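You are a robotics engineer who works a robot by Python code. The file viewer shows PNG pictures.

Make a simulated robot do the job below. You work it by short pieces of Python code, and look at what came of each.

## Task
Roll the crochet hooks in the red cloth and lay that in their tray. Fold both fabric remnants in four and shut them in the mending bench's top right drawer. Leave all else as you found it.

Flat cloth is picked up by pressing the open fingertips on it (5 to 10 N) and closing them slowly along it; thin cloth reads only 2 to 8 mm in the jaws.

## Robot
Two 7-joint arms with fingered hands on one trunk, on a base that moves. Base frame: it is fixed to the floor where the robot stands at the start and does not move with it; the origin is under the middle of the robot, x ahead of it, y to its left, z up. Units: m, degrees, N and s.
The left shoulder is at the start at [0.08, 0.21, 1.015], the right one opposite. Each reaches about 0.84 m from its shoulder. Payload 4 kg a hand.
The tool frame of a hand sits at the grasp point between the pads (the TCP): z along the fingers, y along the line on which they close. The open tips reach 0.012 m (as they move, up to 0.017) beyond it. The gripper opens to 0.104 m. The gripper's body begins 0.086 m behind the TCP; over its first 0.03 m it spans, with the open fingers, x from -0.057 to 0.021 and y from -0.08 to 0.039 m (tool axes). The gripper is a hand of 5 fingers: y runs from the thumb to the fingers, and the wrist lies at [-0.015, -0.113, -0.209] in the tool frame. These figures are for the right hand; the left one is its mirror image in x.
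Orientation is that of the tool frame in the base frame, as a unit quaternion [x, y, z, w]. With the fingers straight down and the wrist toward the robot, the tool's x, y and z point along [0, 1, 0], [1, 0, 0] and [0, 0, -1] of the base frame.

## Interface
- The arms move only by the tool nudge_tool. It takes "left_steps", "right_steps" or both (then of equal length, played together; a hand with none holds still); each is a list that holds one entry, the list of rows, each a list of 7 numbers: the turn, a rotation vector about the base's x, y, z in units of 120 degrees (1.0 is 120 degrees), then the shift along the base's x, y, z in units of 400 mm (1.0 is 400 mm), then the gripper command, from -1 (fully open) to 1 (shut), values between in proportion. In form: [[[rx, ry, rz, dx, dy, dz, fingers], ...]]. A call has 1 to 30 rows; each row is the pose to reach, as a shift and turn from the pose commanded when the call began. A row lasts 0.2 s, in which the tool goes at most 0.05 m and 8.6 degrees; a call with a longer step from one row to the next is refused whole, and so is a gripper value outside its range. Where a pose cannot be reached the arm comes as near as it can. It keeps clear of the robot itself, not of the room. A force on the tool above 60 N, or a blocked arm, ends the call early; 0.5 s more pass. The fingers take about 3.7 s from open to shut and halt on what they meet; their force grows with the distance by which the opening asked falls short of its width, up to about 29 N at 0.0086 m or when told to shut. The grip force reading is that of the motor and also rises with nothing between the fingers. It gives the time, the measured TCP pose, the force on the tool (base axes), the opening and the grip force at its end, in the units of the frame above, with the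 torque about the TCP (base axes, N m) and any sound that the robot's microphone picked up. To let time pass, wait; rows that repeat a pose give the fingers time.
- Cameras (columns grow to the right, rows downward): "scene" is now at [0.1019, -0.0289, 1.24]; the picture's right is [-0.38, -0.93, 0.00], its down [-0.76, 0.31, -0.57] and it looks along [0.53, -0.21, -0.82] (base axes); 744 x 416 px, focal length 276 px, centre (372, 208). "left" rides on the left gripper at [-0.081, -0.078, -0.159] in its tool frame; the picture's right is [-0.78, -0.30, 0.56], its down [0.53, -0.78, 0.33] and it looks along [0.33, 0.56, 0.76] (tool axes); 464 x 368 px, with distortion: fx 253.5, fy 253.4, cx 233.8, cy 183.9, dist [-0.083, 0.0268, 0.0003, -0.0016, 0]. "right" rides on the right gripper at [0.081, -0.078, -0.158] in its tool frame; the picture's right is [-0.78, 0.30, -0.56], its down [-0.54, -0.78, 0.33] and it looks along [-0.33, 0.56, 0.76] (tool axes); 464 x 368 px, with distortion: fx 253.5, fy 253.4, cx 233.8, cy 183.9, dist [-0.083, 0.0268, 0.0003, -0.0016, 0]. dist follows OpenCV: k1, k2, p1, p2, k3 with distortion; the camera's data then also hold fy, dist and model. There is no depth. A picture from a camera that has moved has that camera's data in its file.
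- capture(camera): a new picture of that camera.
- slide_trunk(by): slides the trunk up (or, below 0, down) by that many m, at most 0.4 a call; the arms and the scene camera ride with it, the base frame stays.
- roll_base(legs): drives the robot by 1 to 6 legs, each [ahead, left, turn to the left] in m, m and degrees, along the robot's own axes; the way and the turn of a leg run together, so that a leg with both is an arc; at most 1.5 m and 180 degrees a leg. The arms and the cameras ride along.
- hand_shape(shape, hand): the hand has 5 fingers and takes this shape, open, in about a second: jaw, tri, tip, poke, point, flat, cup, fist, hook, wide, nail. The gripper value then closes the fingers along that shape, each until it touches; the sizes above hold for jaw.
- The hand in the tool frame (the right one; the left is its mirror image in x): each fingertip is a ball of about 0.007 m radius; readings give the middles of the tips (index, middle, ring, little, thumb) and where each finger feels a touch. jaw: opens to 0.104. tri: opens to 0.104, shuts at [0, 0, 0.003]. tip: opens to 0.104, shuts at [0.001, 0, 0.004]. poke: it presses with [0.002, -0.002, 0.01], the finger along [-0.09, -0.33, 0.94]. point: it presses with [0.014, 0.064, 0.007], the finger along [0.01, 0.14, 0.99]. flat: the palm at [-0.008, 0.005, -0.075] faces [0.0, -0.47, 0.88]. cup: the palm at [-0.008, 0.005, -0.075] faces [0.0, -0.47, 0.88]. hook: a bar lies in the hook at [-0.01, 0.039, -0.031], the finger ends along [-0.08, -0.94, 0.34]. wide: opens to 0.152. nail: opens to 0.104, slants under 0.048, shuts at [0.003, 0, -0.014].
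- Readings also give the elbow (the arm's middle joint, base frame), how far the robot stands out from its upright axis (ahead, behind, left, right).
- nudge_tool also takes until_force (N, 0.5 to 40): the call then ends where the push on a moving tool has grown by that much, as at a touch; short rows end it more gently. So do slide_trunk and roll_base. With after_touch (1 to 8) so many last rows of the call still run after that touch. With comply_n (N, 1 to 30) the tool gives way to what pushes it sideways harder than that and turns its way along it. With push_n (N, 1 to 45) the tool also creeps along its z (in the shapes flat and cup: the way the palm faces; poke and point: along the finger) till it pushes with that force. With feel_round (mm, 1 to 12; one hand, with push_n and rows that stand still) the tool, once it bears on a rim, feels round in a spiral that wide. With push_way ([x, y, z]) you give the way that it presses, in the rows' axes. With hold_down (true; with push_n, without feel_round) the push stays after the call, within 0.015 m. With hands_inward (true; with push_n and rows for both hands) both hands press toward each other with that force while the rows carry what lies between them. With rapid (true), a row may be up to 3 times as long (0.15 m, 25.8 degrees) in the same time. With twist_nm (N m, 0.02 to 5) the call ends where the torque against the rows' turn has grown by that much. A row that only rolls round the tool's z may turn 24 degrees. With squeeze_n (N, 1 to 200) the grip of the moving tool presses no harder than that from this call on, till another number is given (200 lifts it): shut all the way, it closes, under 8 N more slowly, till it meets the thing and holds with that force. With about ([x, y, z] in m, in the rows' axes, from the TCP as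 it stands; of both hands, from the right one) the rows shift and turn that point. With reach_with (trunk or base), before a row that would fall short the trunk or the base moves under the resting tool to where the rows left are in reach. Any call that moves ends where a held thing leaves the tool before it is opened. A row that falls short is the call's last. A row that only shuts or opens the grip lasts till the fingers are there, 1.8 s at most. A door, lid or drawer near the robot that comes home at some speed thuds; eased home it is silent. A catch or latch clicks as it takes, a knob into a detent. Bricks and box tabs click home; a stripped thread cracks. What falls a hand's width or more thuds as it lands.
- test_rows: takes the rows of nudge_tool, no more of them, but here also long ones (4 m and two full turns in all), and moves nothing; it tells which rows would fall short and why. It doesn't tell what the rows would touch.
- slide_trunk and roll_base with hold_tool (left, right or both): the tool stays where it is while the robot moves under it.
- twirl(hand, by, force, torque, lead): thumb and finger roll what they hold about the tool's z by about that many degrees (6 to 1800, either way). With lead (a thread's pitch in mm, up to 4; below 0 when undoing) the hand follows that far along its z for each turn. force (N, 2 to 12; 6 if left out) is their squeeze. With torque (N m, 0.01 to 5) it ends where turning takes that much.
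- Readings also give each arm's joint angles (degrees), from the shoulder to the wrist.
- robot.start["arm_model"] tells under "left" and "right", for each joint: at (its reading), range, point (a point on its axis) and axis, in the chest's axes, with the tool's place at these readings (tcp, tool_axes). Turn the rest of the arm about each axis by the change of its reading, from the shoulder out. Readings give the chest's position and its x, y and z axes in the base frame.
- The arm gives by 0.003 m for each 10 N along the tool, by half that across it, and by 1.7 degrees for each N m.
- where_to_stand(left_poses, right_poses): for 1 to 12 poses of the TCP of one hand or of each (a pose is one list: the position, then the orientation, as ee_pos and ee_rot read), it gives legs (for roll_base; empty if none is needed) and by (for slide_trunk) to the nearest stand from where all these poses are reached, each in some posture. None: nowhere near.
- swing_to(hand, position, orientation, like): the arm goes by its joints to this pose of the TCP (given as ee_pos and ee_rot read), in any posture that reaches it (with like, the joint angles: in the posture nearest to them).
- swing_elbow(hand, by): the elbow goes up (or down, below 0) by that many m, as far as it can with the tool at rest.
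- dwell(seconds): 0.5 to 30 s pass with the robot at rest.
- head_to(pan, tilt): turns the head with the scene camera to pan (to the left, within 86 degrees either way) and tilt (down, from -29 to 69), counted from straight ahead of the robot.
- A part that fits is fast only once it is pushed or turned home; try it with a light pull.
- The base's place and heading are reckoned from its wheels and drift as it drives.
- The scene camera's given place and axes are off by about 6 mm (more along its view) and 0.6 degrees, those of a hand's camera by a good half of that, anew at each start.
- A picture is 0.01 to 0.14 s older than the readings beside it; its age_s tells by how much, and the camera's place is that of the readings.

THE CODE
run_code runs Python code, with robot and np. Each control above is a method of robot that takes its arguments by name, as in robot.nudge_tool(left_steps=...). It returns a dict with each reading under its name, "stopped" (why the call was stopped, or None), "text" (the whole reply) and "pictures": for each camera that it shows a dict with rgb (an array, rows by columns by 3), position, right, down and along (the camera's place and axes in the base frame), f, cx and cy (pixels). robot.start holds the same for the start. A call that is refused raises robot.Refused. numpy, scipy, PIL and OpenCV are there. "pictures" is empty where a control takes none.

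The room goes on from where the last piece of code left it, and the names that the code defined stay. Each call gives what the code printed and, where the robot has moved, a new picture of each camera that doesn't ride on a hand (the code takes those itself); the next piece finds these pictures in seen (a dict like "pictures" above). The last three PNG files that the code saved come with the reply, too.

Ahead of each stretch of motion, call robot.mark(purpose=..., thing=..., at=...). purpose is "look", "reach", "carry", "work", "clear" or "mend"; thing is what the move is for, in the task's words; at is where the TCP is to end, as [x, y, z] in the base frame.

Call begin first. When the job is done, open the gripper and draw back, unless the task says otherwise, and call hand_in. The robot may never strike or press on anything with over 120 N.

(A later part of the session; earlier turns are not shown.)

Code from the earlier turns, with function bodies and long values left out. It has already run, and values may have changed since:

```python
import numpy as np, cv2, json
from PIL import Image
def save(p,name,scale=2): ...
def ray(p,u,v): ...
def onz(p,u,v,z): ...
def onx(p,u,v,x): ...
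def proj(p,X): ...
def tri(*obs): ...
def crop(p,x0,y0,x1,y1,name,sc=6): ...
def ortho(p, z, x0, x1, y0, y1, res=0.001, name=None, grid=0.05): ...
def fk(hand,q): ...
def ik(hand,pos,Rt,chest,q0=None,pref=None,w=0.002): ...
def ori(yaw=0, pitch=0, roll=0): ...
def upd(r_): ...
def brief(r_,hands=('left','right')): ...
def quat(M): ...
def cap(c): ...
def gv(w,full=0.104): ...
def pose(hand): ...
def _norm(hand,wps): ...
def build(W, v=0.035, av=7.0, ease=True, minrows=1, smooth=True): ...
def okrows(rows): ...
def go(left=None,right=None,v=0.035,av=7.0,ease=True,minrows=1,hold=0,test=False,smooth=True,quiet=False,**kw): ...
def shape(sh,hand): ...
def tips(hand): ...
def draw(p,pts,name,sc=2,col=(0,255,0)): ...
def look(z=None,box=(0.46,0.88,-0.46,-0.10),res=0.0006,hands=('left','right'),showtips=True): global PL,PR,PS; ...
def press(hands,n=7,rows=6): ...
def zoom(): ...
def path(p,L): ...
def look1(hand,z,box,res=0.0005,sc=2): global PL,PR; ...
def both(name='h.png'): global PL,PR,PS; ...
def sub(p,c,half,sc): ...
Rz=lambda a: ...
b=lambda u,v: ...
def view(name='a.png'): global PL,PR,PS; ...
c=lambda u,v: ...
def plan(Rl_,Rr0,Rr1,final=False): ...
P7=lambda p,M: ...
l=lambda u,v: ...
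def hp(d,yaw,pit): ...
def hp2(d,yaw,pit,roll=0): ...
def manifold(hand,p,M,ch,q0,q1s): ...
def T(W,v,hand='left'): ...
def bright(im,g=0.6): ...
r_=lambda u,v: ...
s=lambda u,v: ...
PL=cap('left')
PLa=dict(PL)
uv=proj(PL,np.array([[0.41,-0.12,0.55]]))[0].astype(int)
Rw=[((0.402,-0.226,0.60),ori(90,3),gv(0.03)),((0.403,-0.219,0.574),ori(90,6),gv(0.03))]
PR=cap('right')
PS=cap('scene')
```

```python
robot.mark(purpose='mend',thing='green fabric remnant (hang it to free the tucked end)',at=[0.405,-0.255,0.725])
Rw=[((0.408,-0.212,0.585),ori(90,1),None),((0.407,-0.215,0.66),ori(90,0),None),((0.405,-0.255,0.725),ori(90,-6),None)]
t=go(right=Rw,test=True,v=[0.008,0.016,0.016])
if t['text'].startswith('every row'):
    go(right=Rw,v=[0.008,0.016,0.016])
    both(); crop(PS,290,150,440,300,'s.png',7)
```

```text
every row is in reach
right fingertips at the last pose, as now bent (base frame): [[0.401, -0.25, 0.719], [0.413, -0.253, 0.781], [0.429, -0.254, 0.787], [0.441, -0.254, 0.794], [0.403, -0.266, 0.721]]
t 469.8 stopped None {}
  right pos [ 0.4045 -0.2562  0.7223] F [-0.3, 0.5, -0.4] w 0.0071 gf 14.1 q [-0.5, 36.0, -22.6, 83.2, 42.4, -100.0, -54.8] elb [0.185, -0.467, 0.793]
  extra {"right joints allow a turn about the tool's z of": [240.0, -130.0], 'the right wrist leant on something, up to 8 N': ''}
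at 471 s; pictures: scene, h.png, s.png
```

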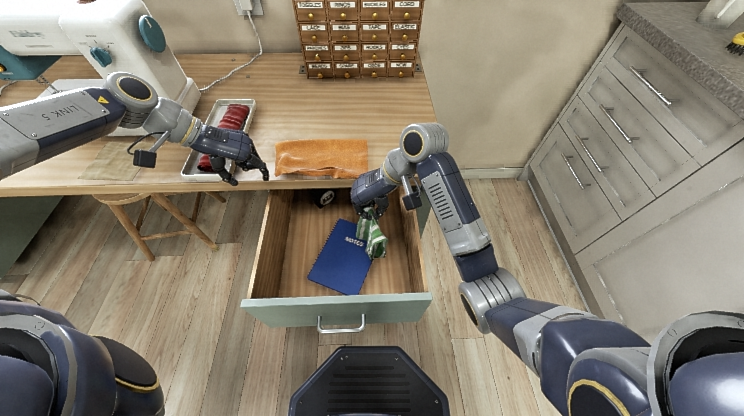

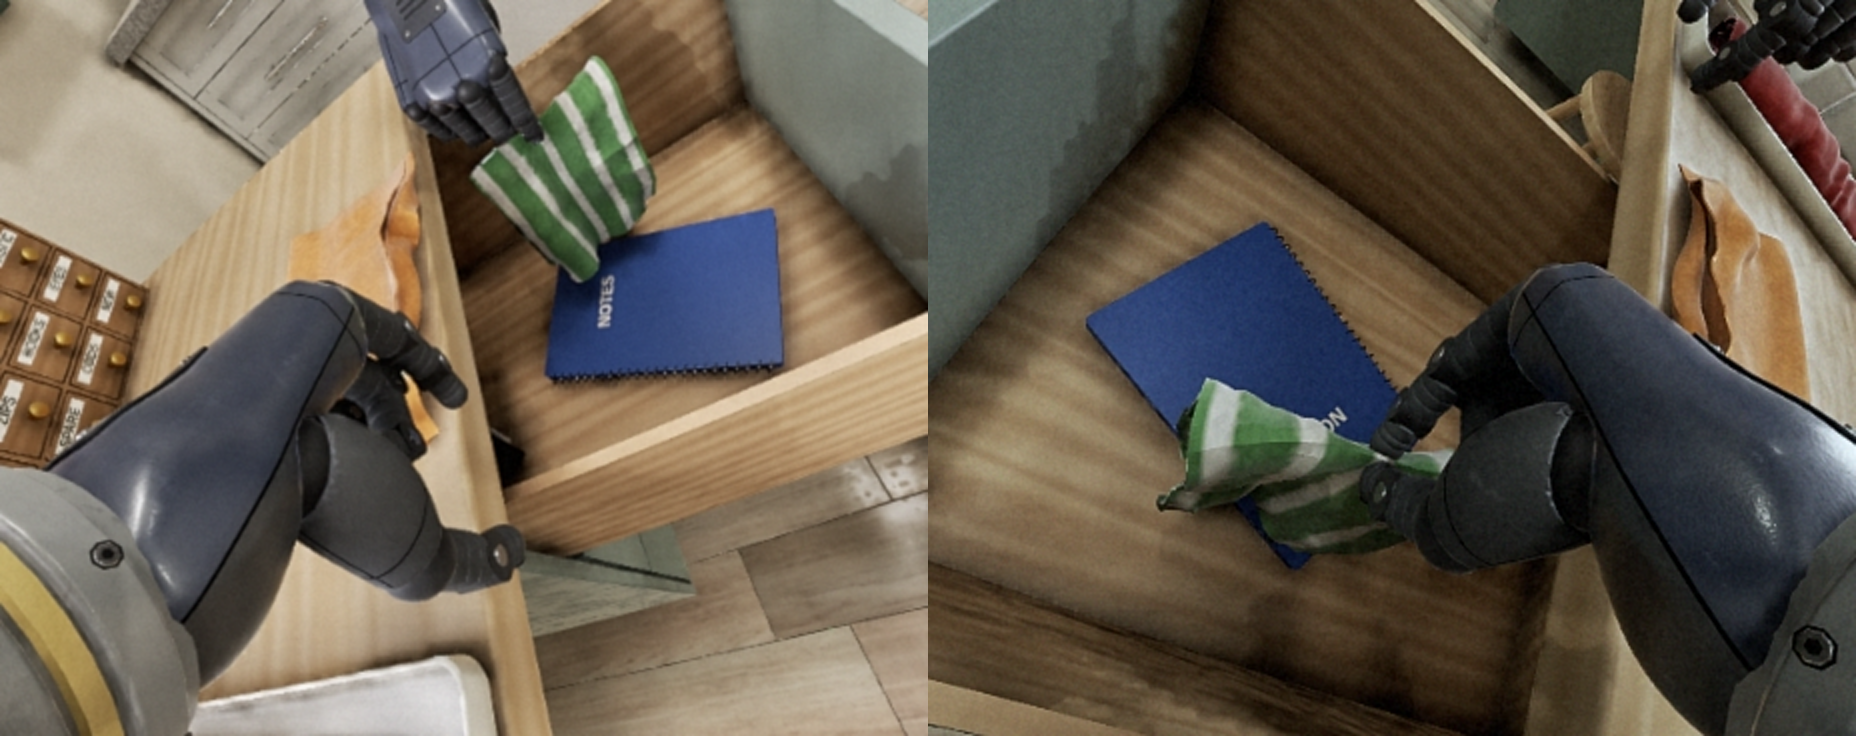

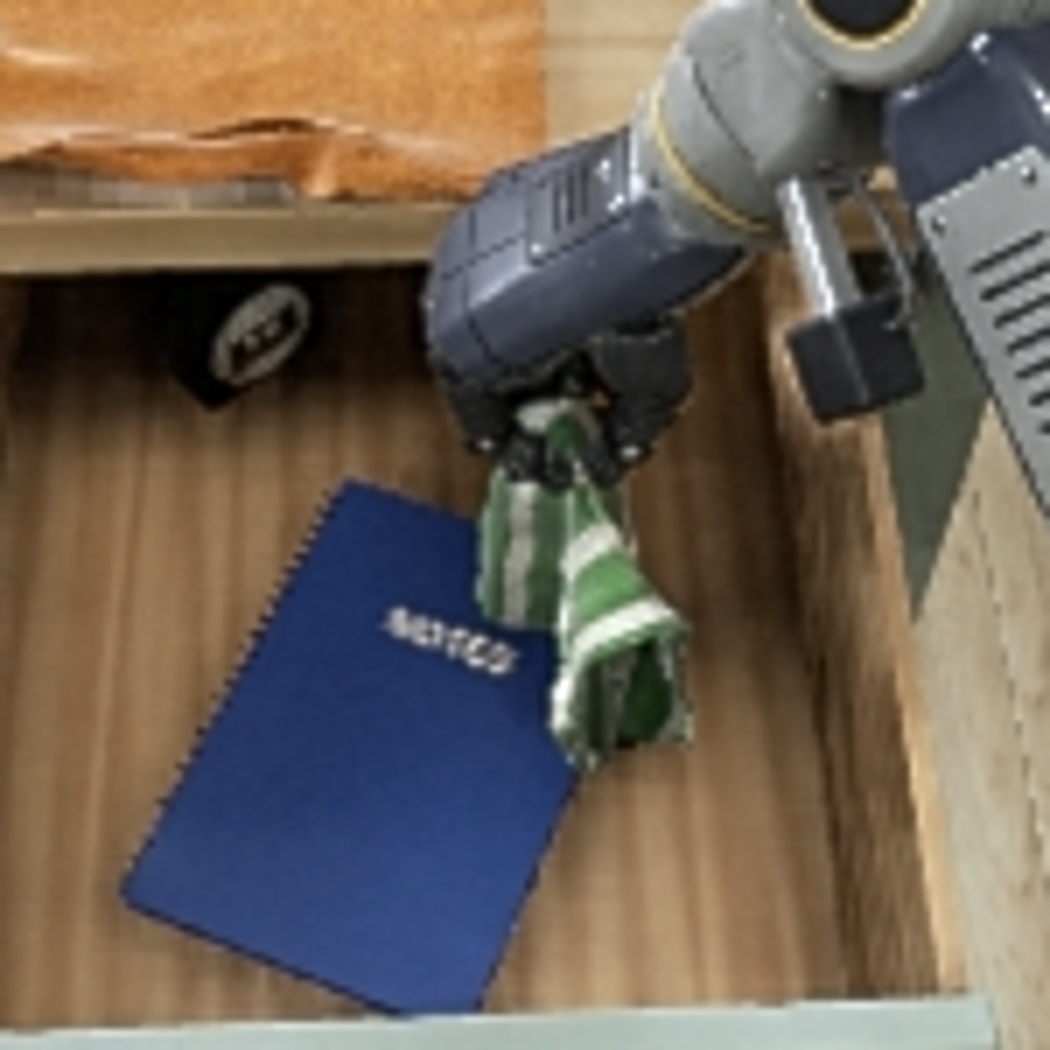

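```python
print(pose('right')[0],pose('left')[0])
def avg(cam,n=4,g=0.75):
    ps=[cap(cam) for i in range(n)]
    p=dict(ps[-1]); p['rgb']=bright(np.mean([q['rgb'].astype(float) for q in ps],0),g)
    if cam=='scene': p['position']=np.array(p['position'])+np.array([-0.006,-0.008,0])
    return p
AL,AR,AS=avg('left'),avg('right',g=0.6),avg('scene')
crop(AL,225,15,345,150,'a.png',8)
crop(AR,100,175,270,295,'b.png',7)
crop(AS,345,200,400,270,'c.png',14)
```

```text
[ 0.4045 -0.2562  0.7223] [0.4499 0.0218 0.7998]
at 473 s; pictures: a.png, b.png, c.png
```

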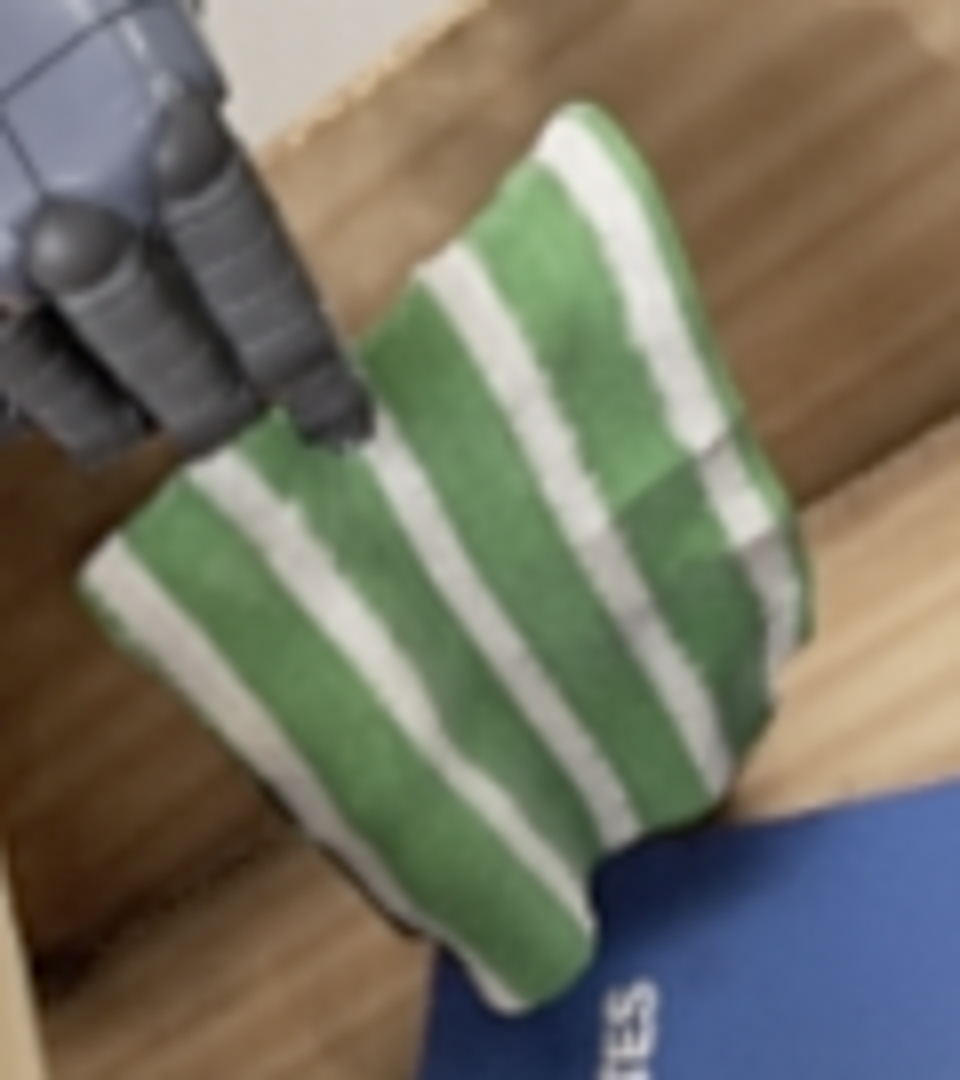

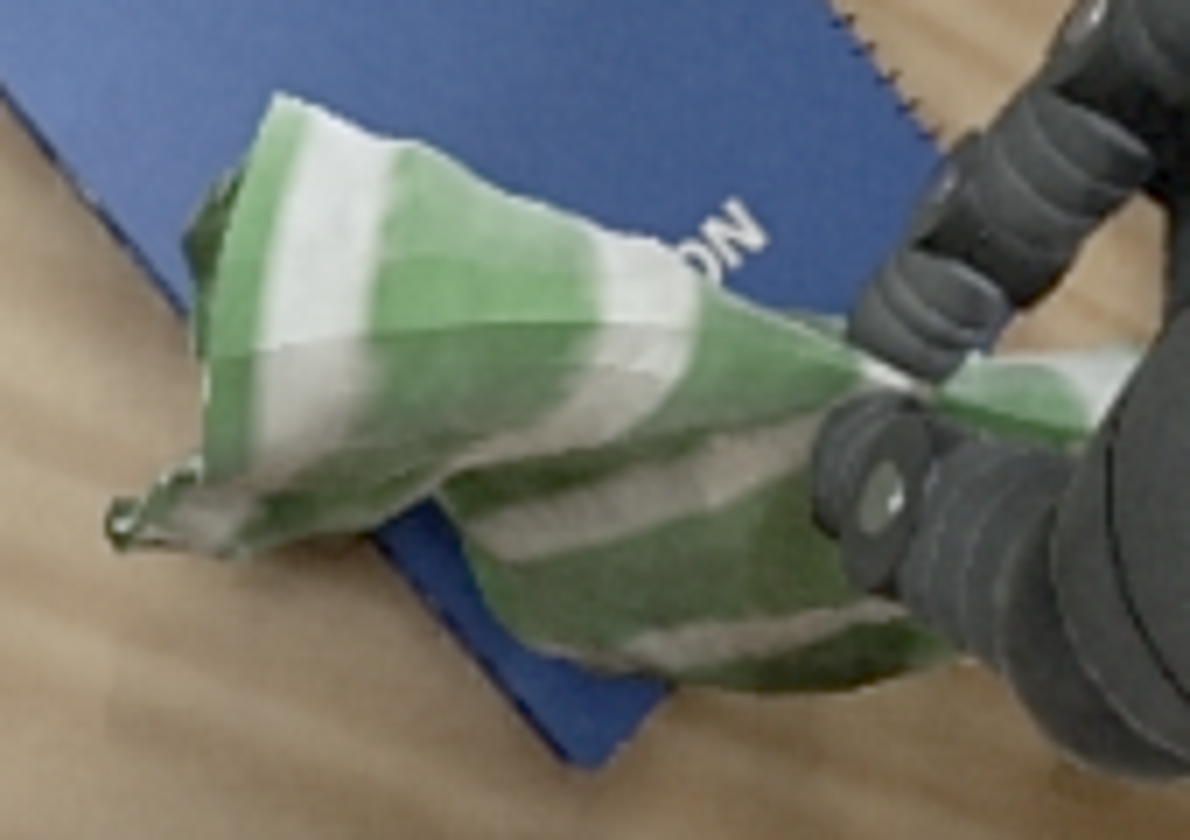

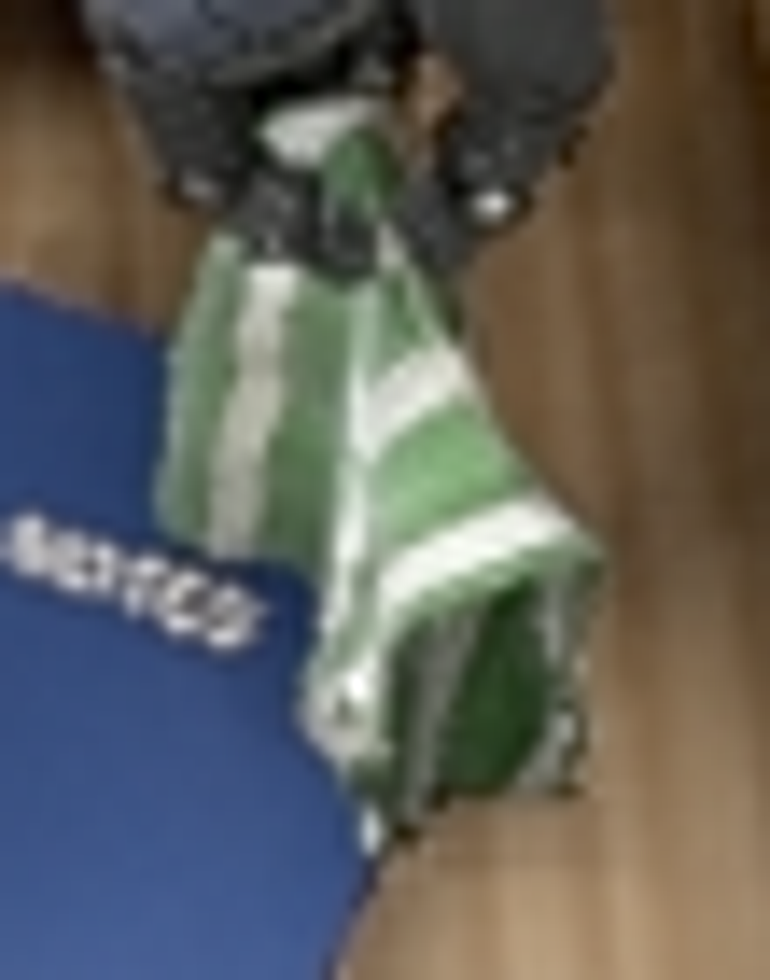

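```python
a=lambda u,v:(AL,225+u/8-.5,15+v/8-.5); b=lambda u,v:(AR,100+u/7-.5,175+v/7-.5); c=lambda u,v:(AS,345+u/14-.5,200+v/14-.5)
print('lead stripe2 end',tri(a(588,915),c(232,555)))
print('lead fold corner',tri(a(545,1000),c(165,520)))
print('lead open corner',tri(a(772,715),c(370,845)))
print('lead open corner b',tri(a(805,630),c(330,745)))
print('trail open corner',tri(b(112,540),c(578,790)))
print('crease near',tri(a(585,100),b(205,470),c(600,550)))
for nm,uv in dict(mid=(622,845),s4=(715,790)).items():
    o,d=ray(*a(*uv))
    for y in (-0.235,-0.25): print(nm,np.round(o+d*(y-o[1])/d[1],3))
```

```text
lead stripe2 end (array([ 0.4176, -0.2247,  0.5807]), [6.925641212508936e-05, 6.925641212498076e-05])
lead fold corner (array([ 0.4323, -0.2113,  0.5741]), [0.00299297802984007, 0.0029929780298400223])
lead open corner (array([ 0.3598, -0.2544,  0.576 ]), [0.003036342584009493, 0.0030363425840096644])
lead open corner b (array([ 0.3533, -0.2433,  0.6142]), [0.006246427600149434, 0.00624642760014954])
trail open corner (array([ 0.35  , -0.2947,  0.6139]), [0.0029672212419404073, 0.0029672212419404173])
crease near (array([ 0.3432, -0.2931,  0.7152]), [0.0029696378560383793, 0.0027108648649540683, 0.003490110796287015])
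mid [ 0.404 -0.235  0.585]
mid [ 0.406 -0.25   0.568]
s4 [ 0.38  -0.235  0.587]
s4 [ 0.381 -0.25   0.57 ]
at 473 s; pictures: none, as the robot has not moved
```

```python
P0=pose('right')[0]+np.array([0,0,-0.003])
for nm,uv in dict(mid=(488,552),s2=(630,668),s4=(440,485),corner=(112,540),fold=(540,655)).items():
    o,d=ray(*b(*uv)); print(nm)
    for z in (0.61,0.60,0.59,0.58,0.57):
        X=o+d*(z-o[2])/d[2]; print('  ',np.round(X,3),round(np.linalg.norm(X-P0),3),np.round((proj(AS,X[None])[0]+.5-[345,200])*14),np.round((proj(AL,X[None])[0]+.5-[225,15])*8))
```

```text
mid
   [ 0.4   -0.275  0.61 ] 0.111 [484. 567.] [551. 657.]
   [ 0.402 -0.273  0.6  ] 0.121 [475. 578.] [559. 693.]
   [ 0.405 -0.272  0.59 ] 0.13 [467. 590.] [567. 729.]
   [ 0.408 -0.27   0.58 ] 0.14 [458. 601.] [575. 763.]
   [ 0.411 -0.269  0.57 ] 0.15 [450. 612.] [582. 796.]
s2
   [ 0.429 -0.281  0.61 ] 0.115 [514. 435.] [434. 705.]
   [ 0.433 -0.28   0.6  ] 0.125 [506. 443.] [440. 741.]
   [ 0.437 -0.278  0.59 ] 0.135 [498. 451.] [445. 777.]
   [ 0.441 -0.277  0.58 ] 0.145 [490. 460.] [450. 811.]
   [ 0.444 -0.276  0.57 ] 0.156 [483. 468.] [455. 844.]
s4
   [ 0.388 -0.269  0.61 ] 0.111 [455. 620.] [603. 646.]
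   [ 0.39  -0.268  0.6  ] 0.121 [445. 634.] [612. 683.]
   [ 0.393 -0.266  0.59 ] 0.13 [436. 646.] [621. 719.]
   [ 0.395 -0.264  0.58 ] 0.14 [427. 659.] [630. 754.]
   [ 0.397 -0.262  0.57 ] 0.15 [418. 671.] [638. 787.]
corner
   [ 0.349 -0.297  0.61 ] 0.129 [606. 807.] [720. 481.]
   [ 0.35  -0.297  0.6  ] 0.137 [599. 825.] [732. 514.]
   [ 0.351 -0.296  0.59 ] 0.145 [593. 842.] [743. 547.]
   [ 0.352 -0.295  0.58 ] 0.154 [587. 859.] [754. 578.]
   [ 0.353 -0.294  0.57 ] 0.162 [581. 876.] [764. 608.]
fold
   [ 0.414 -0.285  0.61 ] 0.114 [536. 500.] [484. 662.]
   [ 0.418 -0.284  0.6  ] 0.123 [529. 510.] [490. 697.]
   [ 0.421 -0.283  0.59 ] 0.133 [521. 520.] [497. 732.]
   [ 0.424 -0.282  0.58 ] 0.143 [514. 529.] [503. 765.]
   [ 0.428 -0.281  0.57 ] 0.153 [507. 538.] [509. 798.]
at 473 s; pictures: none, as the robot has not moved
```

```python
robot.mark(purpose='mend',thing='green fabric remnant (lay it down flat)',at=[0.407,-0.072,0.563])
X=0.407
Rw=[((X,-0.295,0.703),ori(91,-10),None),((X,-0.262,0.694),ori(91,-13),None),((X,-0.21,0.690),ori(91,-15),None),((X,-0.165,0.680),ori(91,-15),None),((X,-0.125,0.655),ori(91,-13),None),((X,-0.092,0.615),ori(91,-9),None),((X,-0.073,0.564),ori(91,-6),None)]
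t=go(right=Rw,test=True,v=0.013)
if t['text'].startswith('every row'):
    go(right=Rw,v=0.013,until_force=10)
    AL,AR,AS=avg('left'),avg('right',g=0.6),avg('scene')
    save(AR,'r.png',2); crop(AS,250,170,420,310,'s.png',7); crop(AL,255,110,400,235,'l.png',7)
```

```text
every row is in reach
right fingertips at the last pose, as now bent (base frame): [[0.404, -0.067, 0.56], [0.416, -0.069, 0.623], [0.432, -0.07, 0.629], [0.444, -0.07, 0.635], [0.406, -0.083, 0.563]]
t 486.4 stopped None {}
  right pos [ 0.4067 -0.0729  0.5639] F [-0.5, -0.1, 0.5] w 0.0071 gf 13.8 q [-28.5, 46.1, -23.4, 34.4, 43.9, -59.7, -58.5] elb [0.205, -0.37, 0.826]
  extra {"right joints allow a turn about the tool's z of": [120.0, -20.0]}
at 486 s; pictures: scene, r.png, s.png, l.png
```

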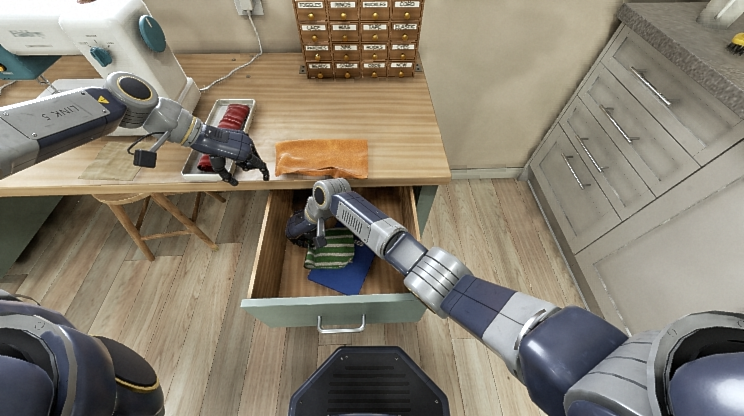

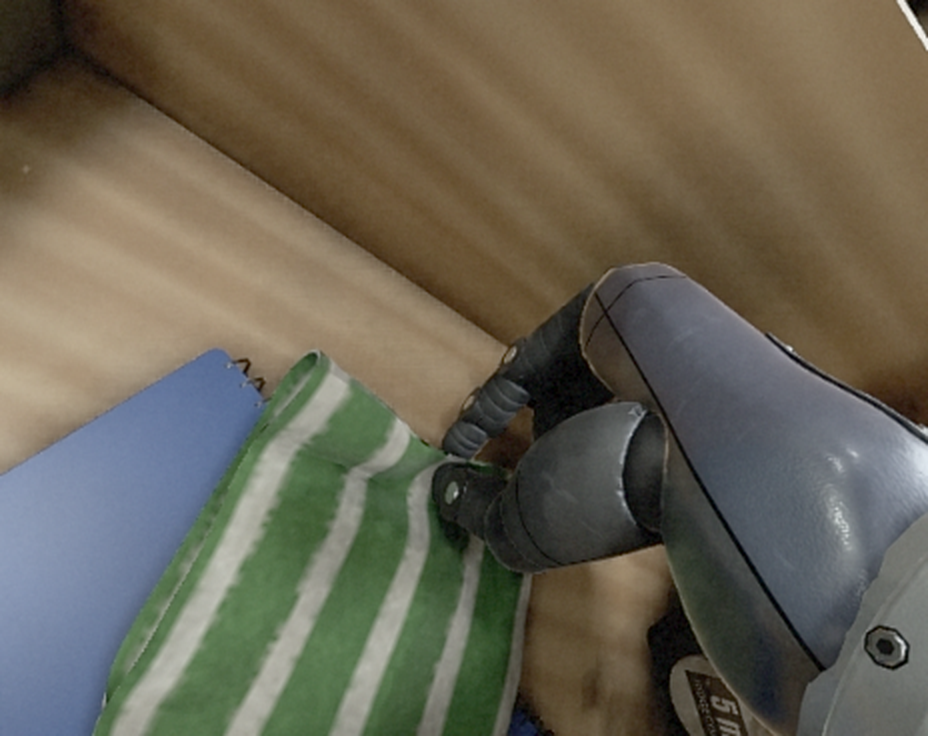

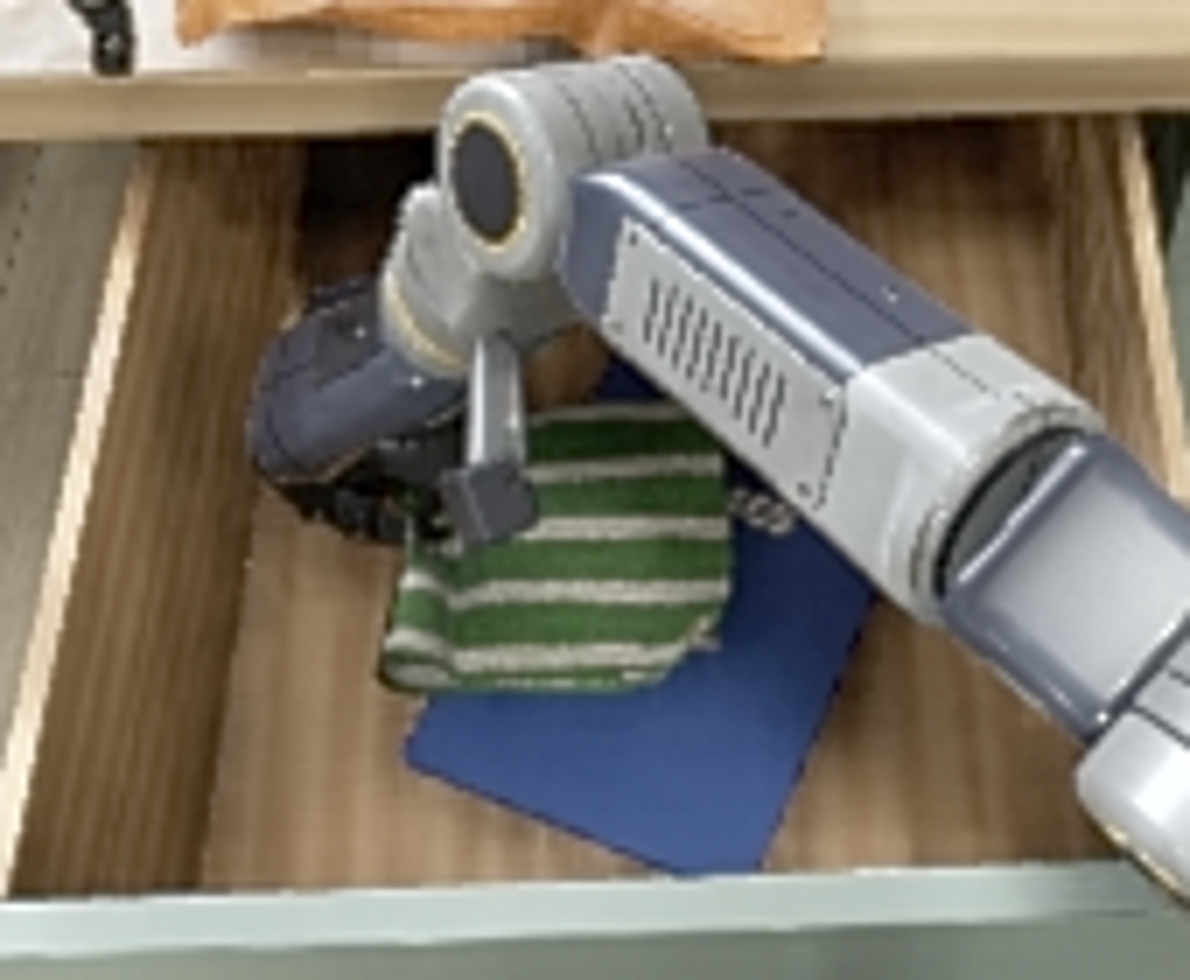

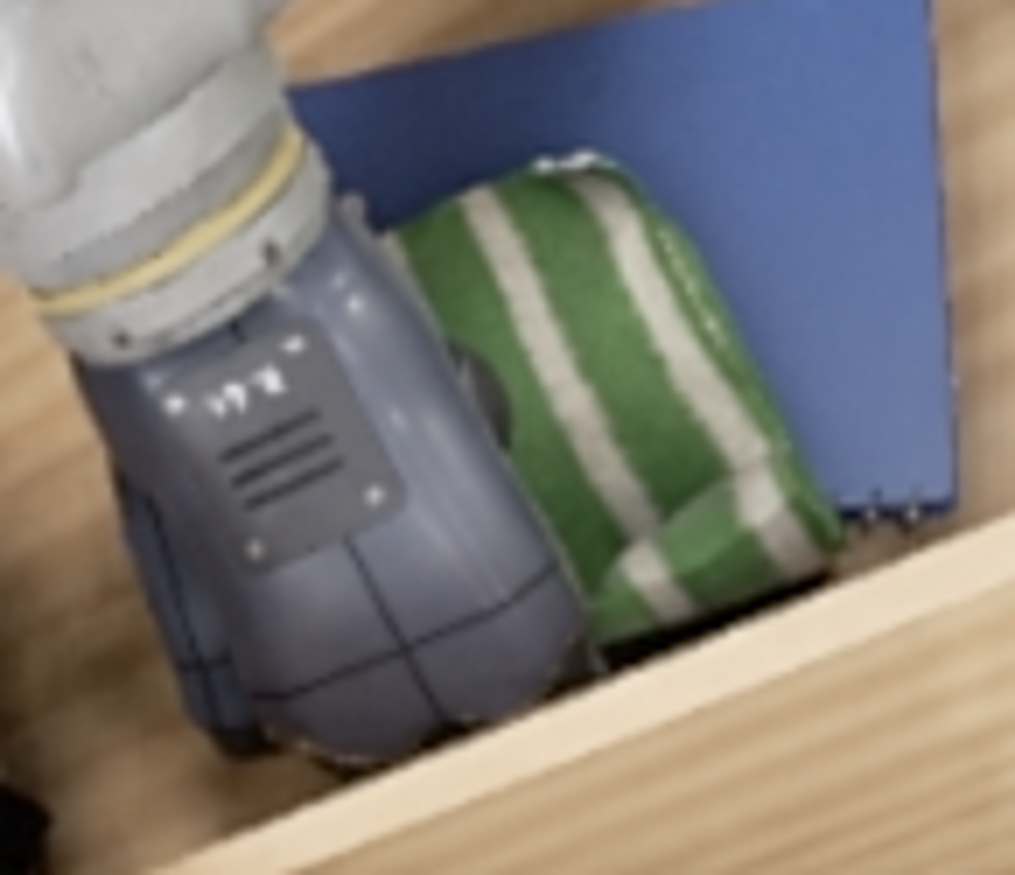

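```python
robot.mark(purpose='clear',thing='green fabric remnant',at=[0.39,-0.26,0.66])
go(right=[((0.407,-0.070,0.566),ori(91,-4),gv(0.022))],minrows=4,hold=1)
Rw=[((0.407,-0.066,0.59),ori(91,-3),None),((0.402,-0.12,0.635),ori(90,-3),None),((0.39,-0.26,0.655),ori(84,-4),None)]
t=go(right=Rw,test=True,v=[0.008,0.02,0.03])
if t['text'].startswith('every row'):
    go(right=Rw,v=[0.008,0.02,0.03])
    AL,AR,AS=avg('left'),avg('right',g=0.6),avg('scene')
    crop(AR,130,70,330,250,'r.png',6); crop(AS,250,170,420,310,'s.png',7); crop(AL,255,110,400,235,'l.png',7)
```

```text
t 487.8 stopped None {}
  right pos [ 0.4067 -0.0699  0.5656] F [1.0, -1.8, -1.1] w 0.0248 gf 0.1 q [-28.2, 45.4, -22.7, 35.3, 45.2, -59.2, -60.3] elb [0.203, -0.372, 0.823]
  extra {"right joints allow a turn about the tool's z of": [120.0, -20.0]}
every row is in reach
right fingertips at the last pose, as now bent (base frame): [[0.392, -0.242, 0.65], [0.398, -0.262, 0.703], [0.415, -0.266, 0.711], [0.425, -0.269, 0.718], [0.388, -0.28, 0.654]]
t 491.0 stopped None {}
  right pos [ 0.3899 -0.2603  0.6553] F [0.9, -0.3, -0.8] w 0.0248 gf 0.0 q [-0.5, 24.6, -20.0, 84.0, 37.0, -90.0, -57.9] elb [0.131, -0.467, 0.766]
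  extra {"right joints allow a turn about the tool's z of": [240.0, -140.0]}
at 491 s; pictures: scene, r.png, s.png, l.png
```

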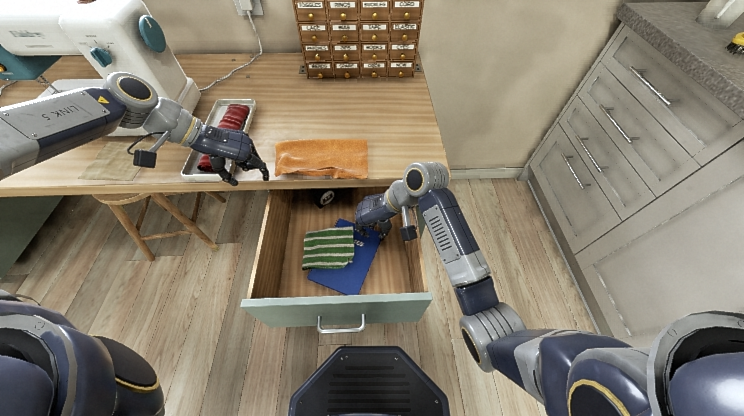

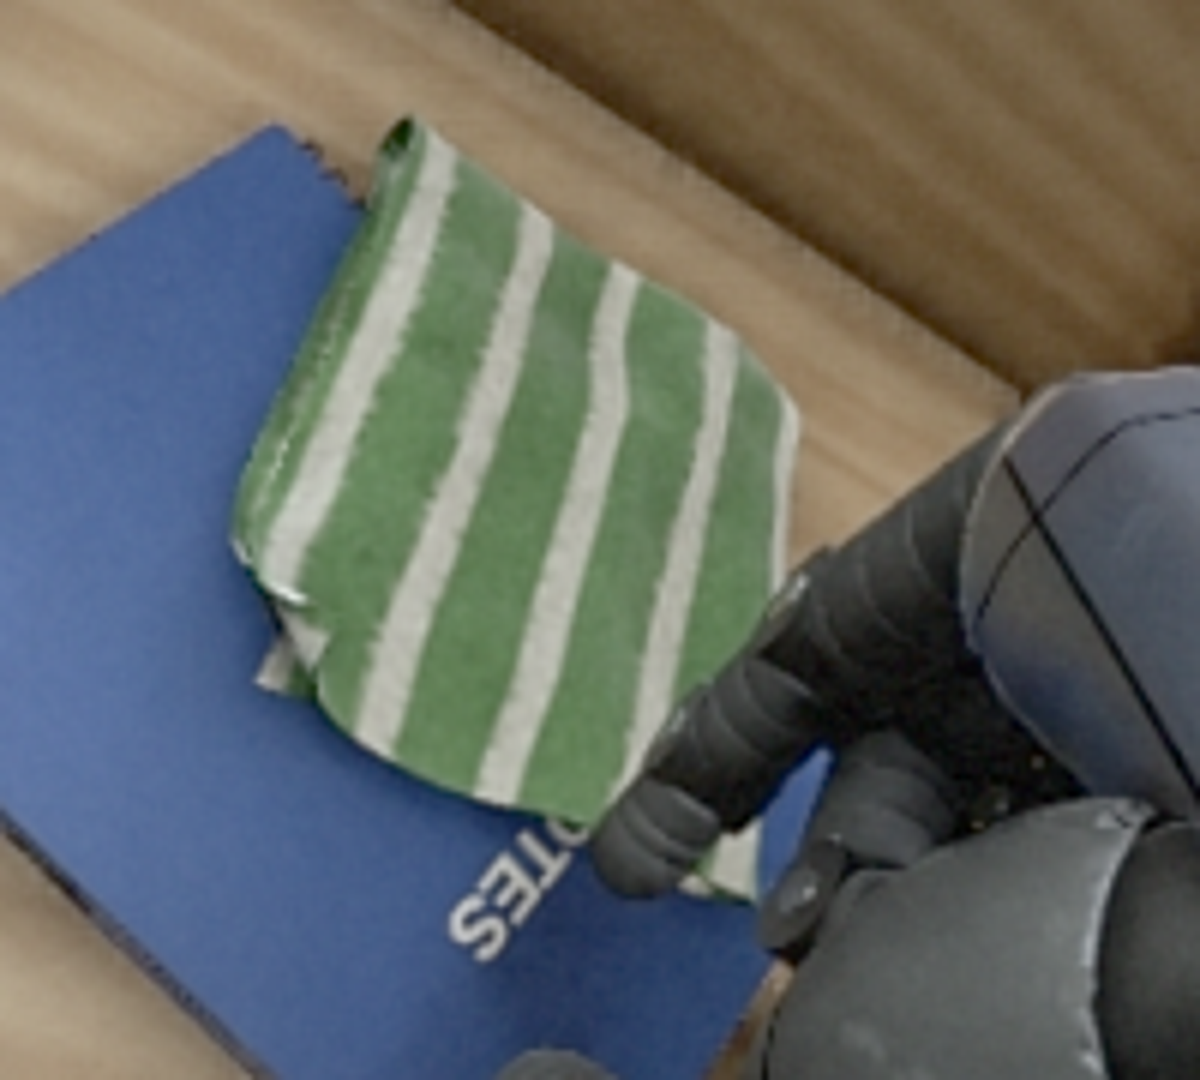

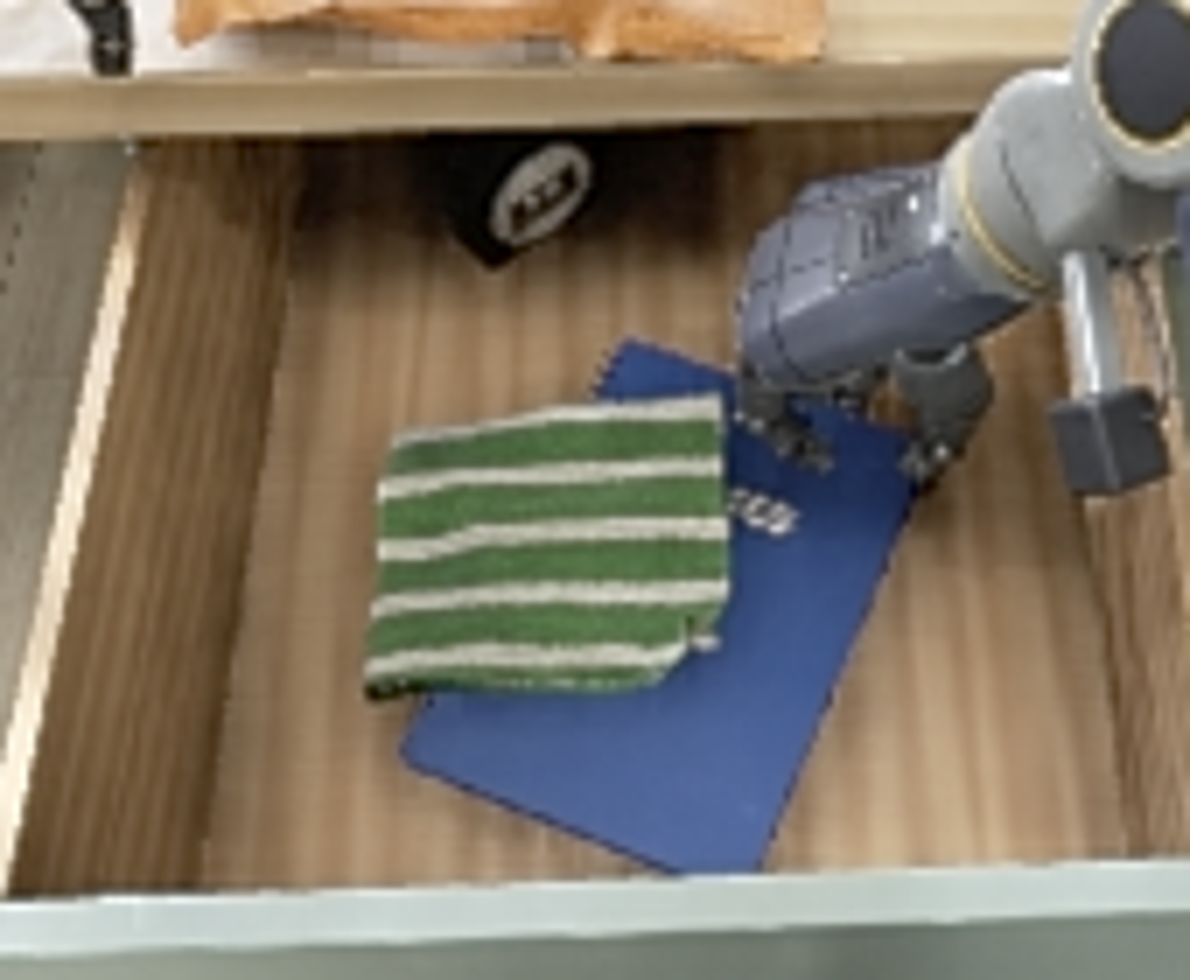

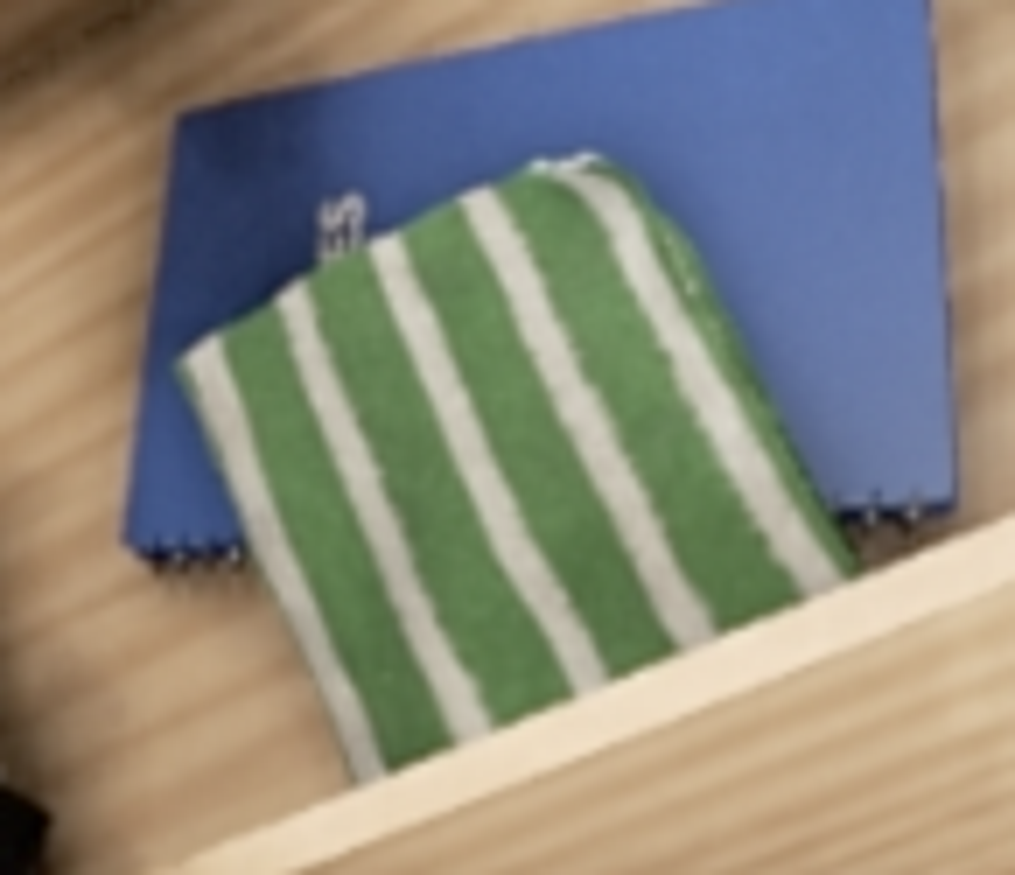

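```python
robot.mark(purpose='reach',thing='orange fabric remnant (middle, for the second fold)',at=[0.558,-0.124,0.78])
L=[((0.48,-0.01,0.825),ori(-83,2),gv(0.056)),((0.535,-0.09,0.835),ori(-87,0),gv(0.06)),((0.558,-0.124,0.81),ori(-88,0),gv(0.06))]
Rw=[((0.375,-0.30,0.77),ori(68,8),gv(0.02)),((0.29,-0.47,0.79),ori(40,25),gv(0.014)),((0.17,-0.49,0.70),ori(20,48),gv(0.014))]
t=go(left=L,right=Rw,test=True,v=0.032)
if t['text'].startswith('every row'):
    go(left=L,right=Rw,v=0.032)
    look1('left',0.766,(0.47,0.66,-0.28,0.03),res=0.0004)
```

```text
every row is in reach
left fingertips at the last pose, as now bent (base frame): [[0.559, -0.158, 0.806], [0.565, -0.12, 0.857], [0.582, -0.116, 0.865], [0.593, -0.115, 0.872], [0.556, -0.09, 0.807]]
right fingertips at the last pose, as now bent (base frame): [[0.185, -0.485, 0.712], [0.138, -0.511, 0.729], [0.136, -0.53, 0.732], [0.134, -0.542, 0.735], [0.161, -0.494, 0.684]]
t 495.1 stopped None {}
  left pos [ 0.5585 -0.1248  0.81  ] F [-1.6, 0.5, -0.5] w 0.0588 gf 0.1 q [21.9, 94.0, -109.4, 40.6, -35.2, 71.6, 98.9] elb [0.289, 0.089, 1.075]
  right pos [ 0.1699 -0.4902  0.7009] F [-1.5, -3.1, 2.9] w 0.015 gf 0.1 q [61.8, -36.0, 26.9, 107.1, 96.6, -106.2, -107.3] elb [-0.06, -0.29, 0.815]
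  extra {"left joints allow a turn about the tool's z of": [20.0, -40.0], "right joints allow a turn about the tool's z of": [90.0, -20.0]}
at 495 s; pictures: scene, h.png, o.png
```

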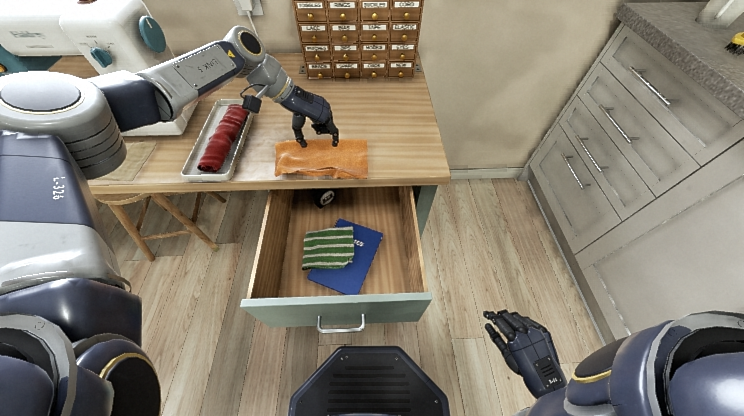

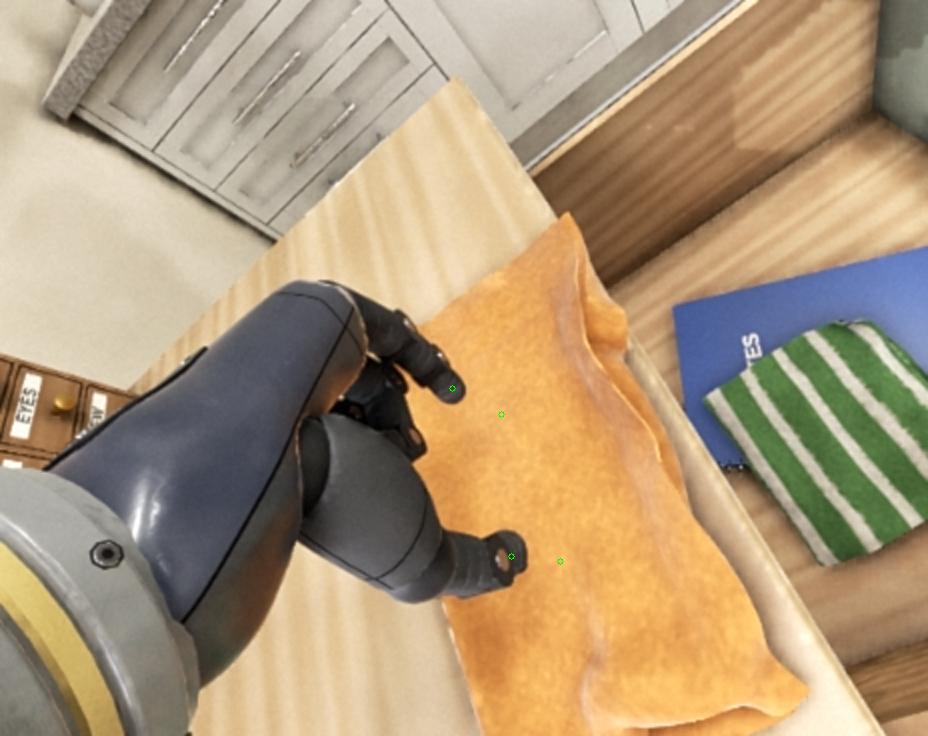

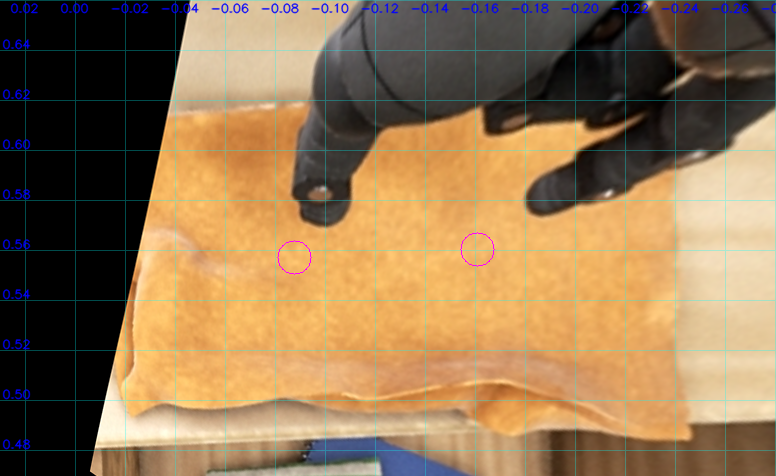

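```python
go(left=[((0.560,-0.1265,0.779),ori(-88),None)],v=0.012)
robot.mark(purpose='work',thing='orange fabric remnant (pinch at the middle)',at=[0.56,-0.1265,0.772])
press(['left'],7,6)
go(left=[(None,None,gv(0.02))],minrows=12,push_n=7,squeeze_n=14)
look1('left',0.766,(0.47,0.66,-0.28,0.03),res=0.0004)
crop(cap('scene'),255,100,395,200,'s.png',8)
```

```text
t 496.5 stopped None {}
  left pos [ 0.559  -0.1264  0.7792] F [-1.7, 1.5, 0.5] w 0.0588 gf 0.1 q [21.1, 90.6, -110.0, 39.2, -36.1, 69.6, 97.0] elb [0.2921, 0.086, 1.057]
  extra {"left joints allow a turn about the tool's z of": [20.0, -50.0]}
t 497.8 stopped None {}
  left pos [ 0.5597 -0.1265  0.7721] F [-0.6, 0.9, 7.7] w 0.0592 gf 0.1 q [20.7, 89.6, -110.1, 38.3, -36.2, 69.3, 96.3] elb [0.293, 0.084, 1.052]
  extra {'left_mean force': [-0.56, 0.79, 2.19], 'right_mean force': [-1.36, -2.54, 2.53], "left joints allow a turn about the tool's z of": [20.0, -50.0]}
t 504.9 stopped None {}
  left pos [ 0.5598 -0.1266  0.7717] F [-1.0, 0.1, 9.9] w 0.0173 gf 0.1 q [20.7, 89.7, -110.1, 38.4, -36.4, 69.1, 96.5] elb [0.293, 0.084, 1.052]
  extra {'left_mean force': [-0.49, 0.25, 6.89], 'right_mean force': [-1.21, -2.88, 2.24], "left joints allow a turn about the tool's z of": [20.0, -50.0]}
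at 505 s; pictures: scene, h.png, o.png, s.png
```

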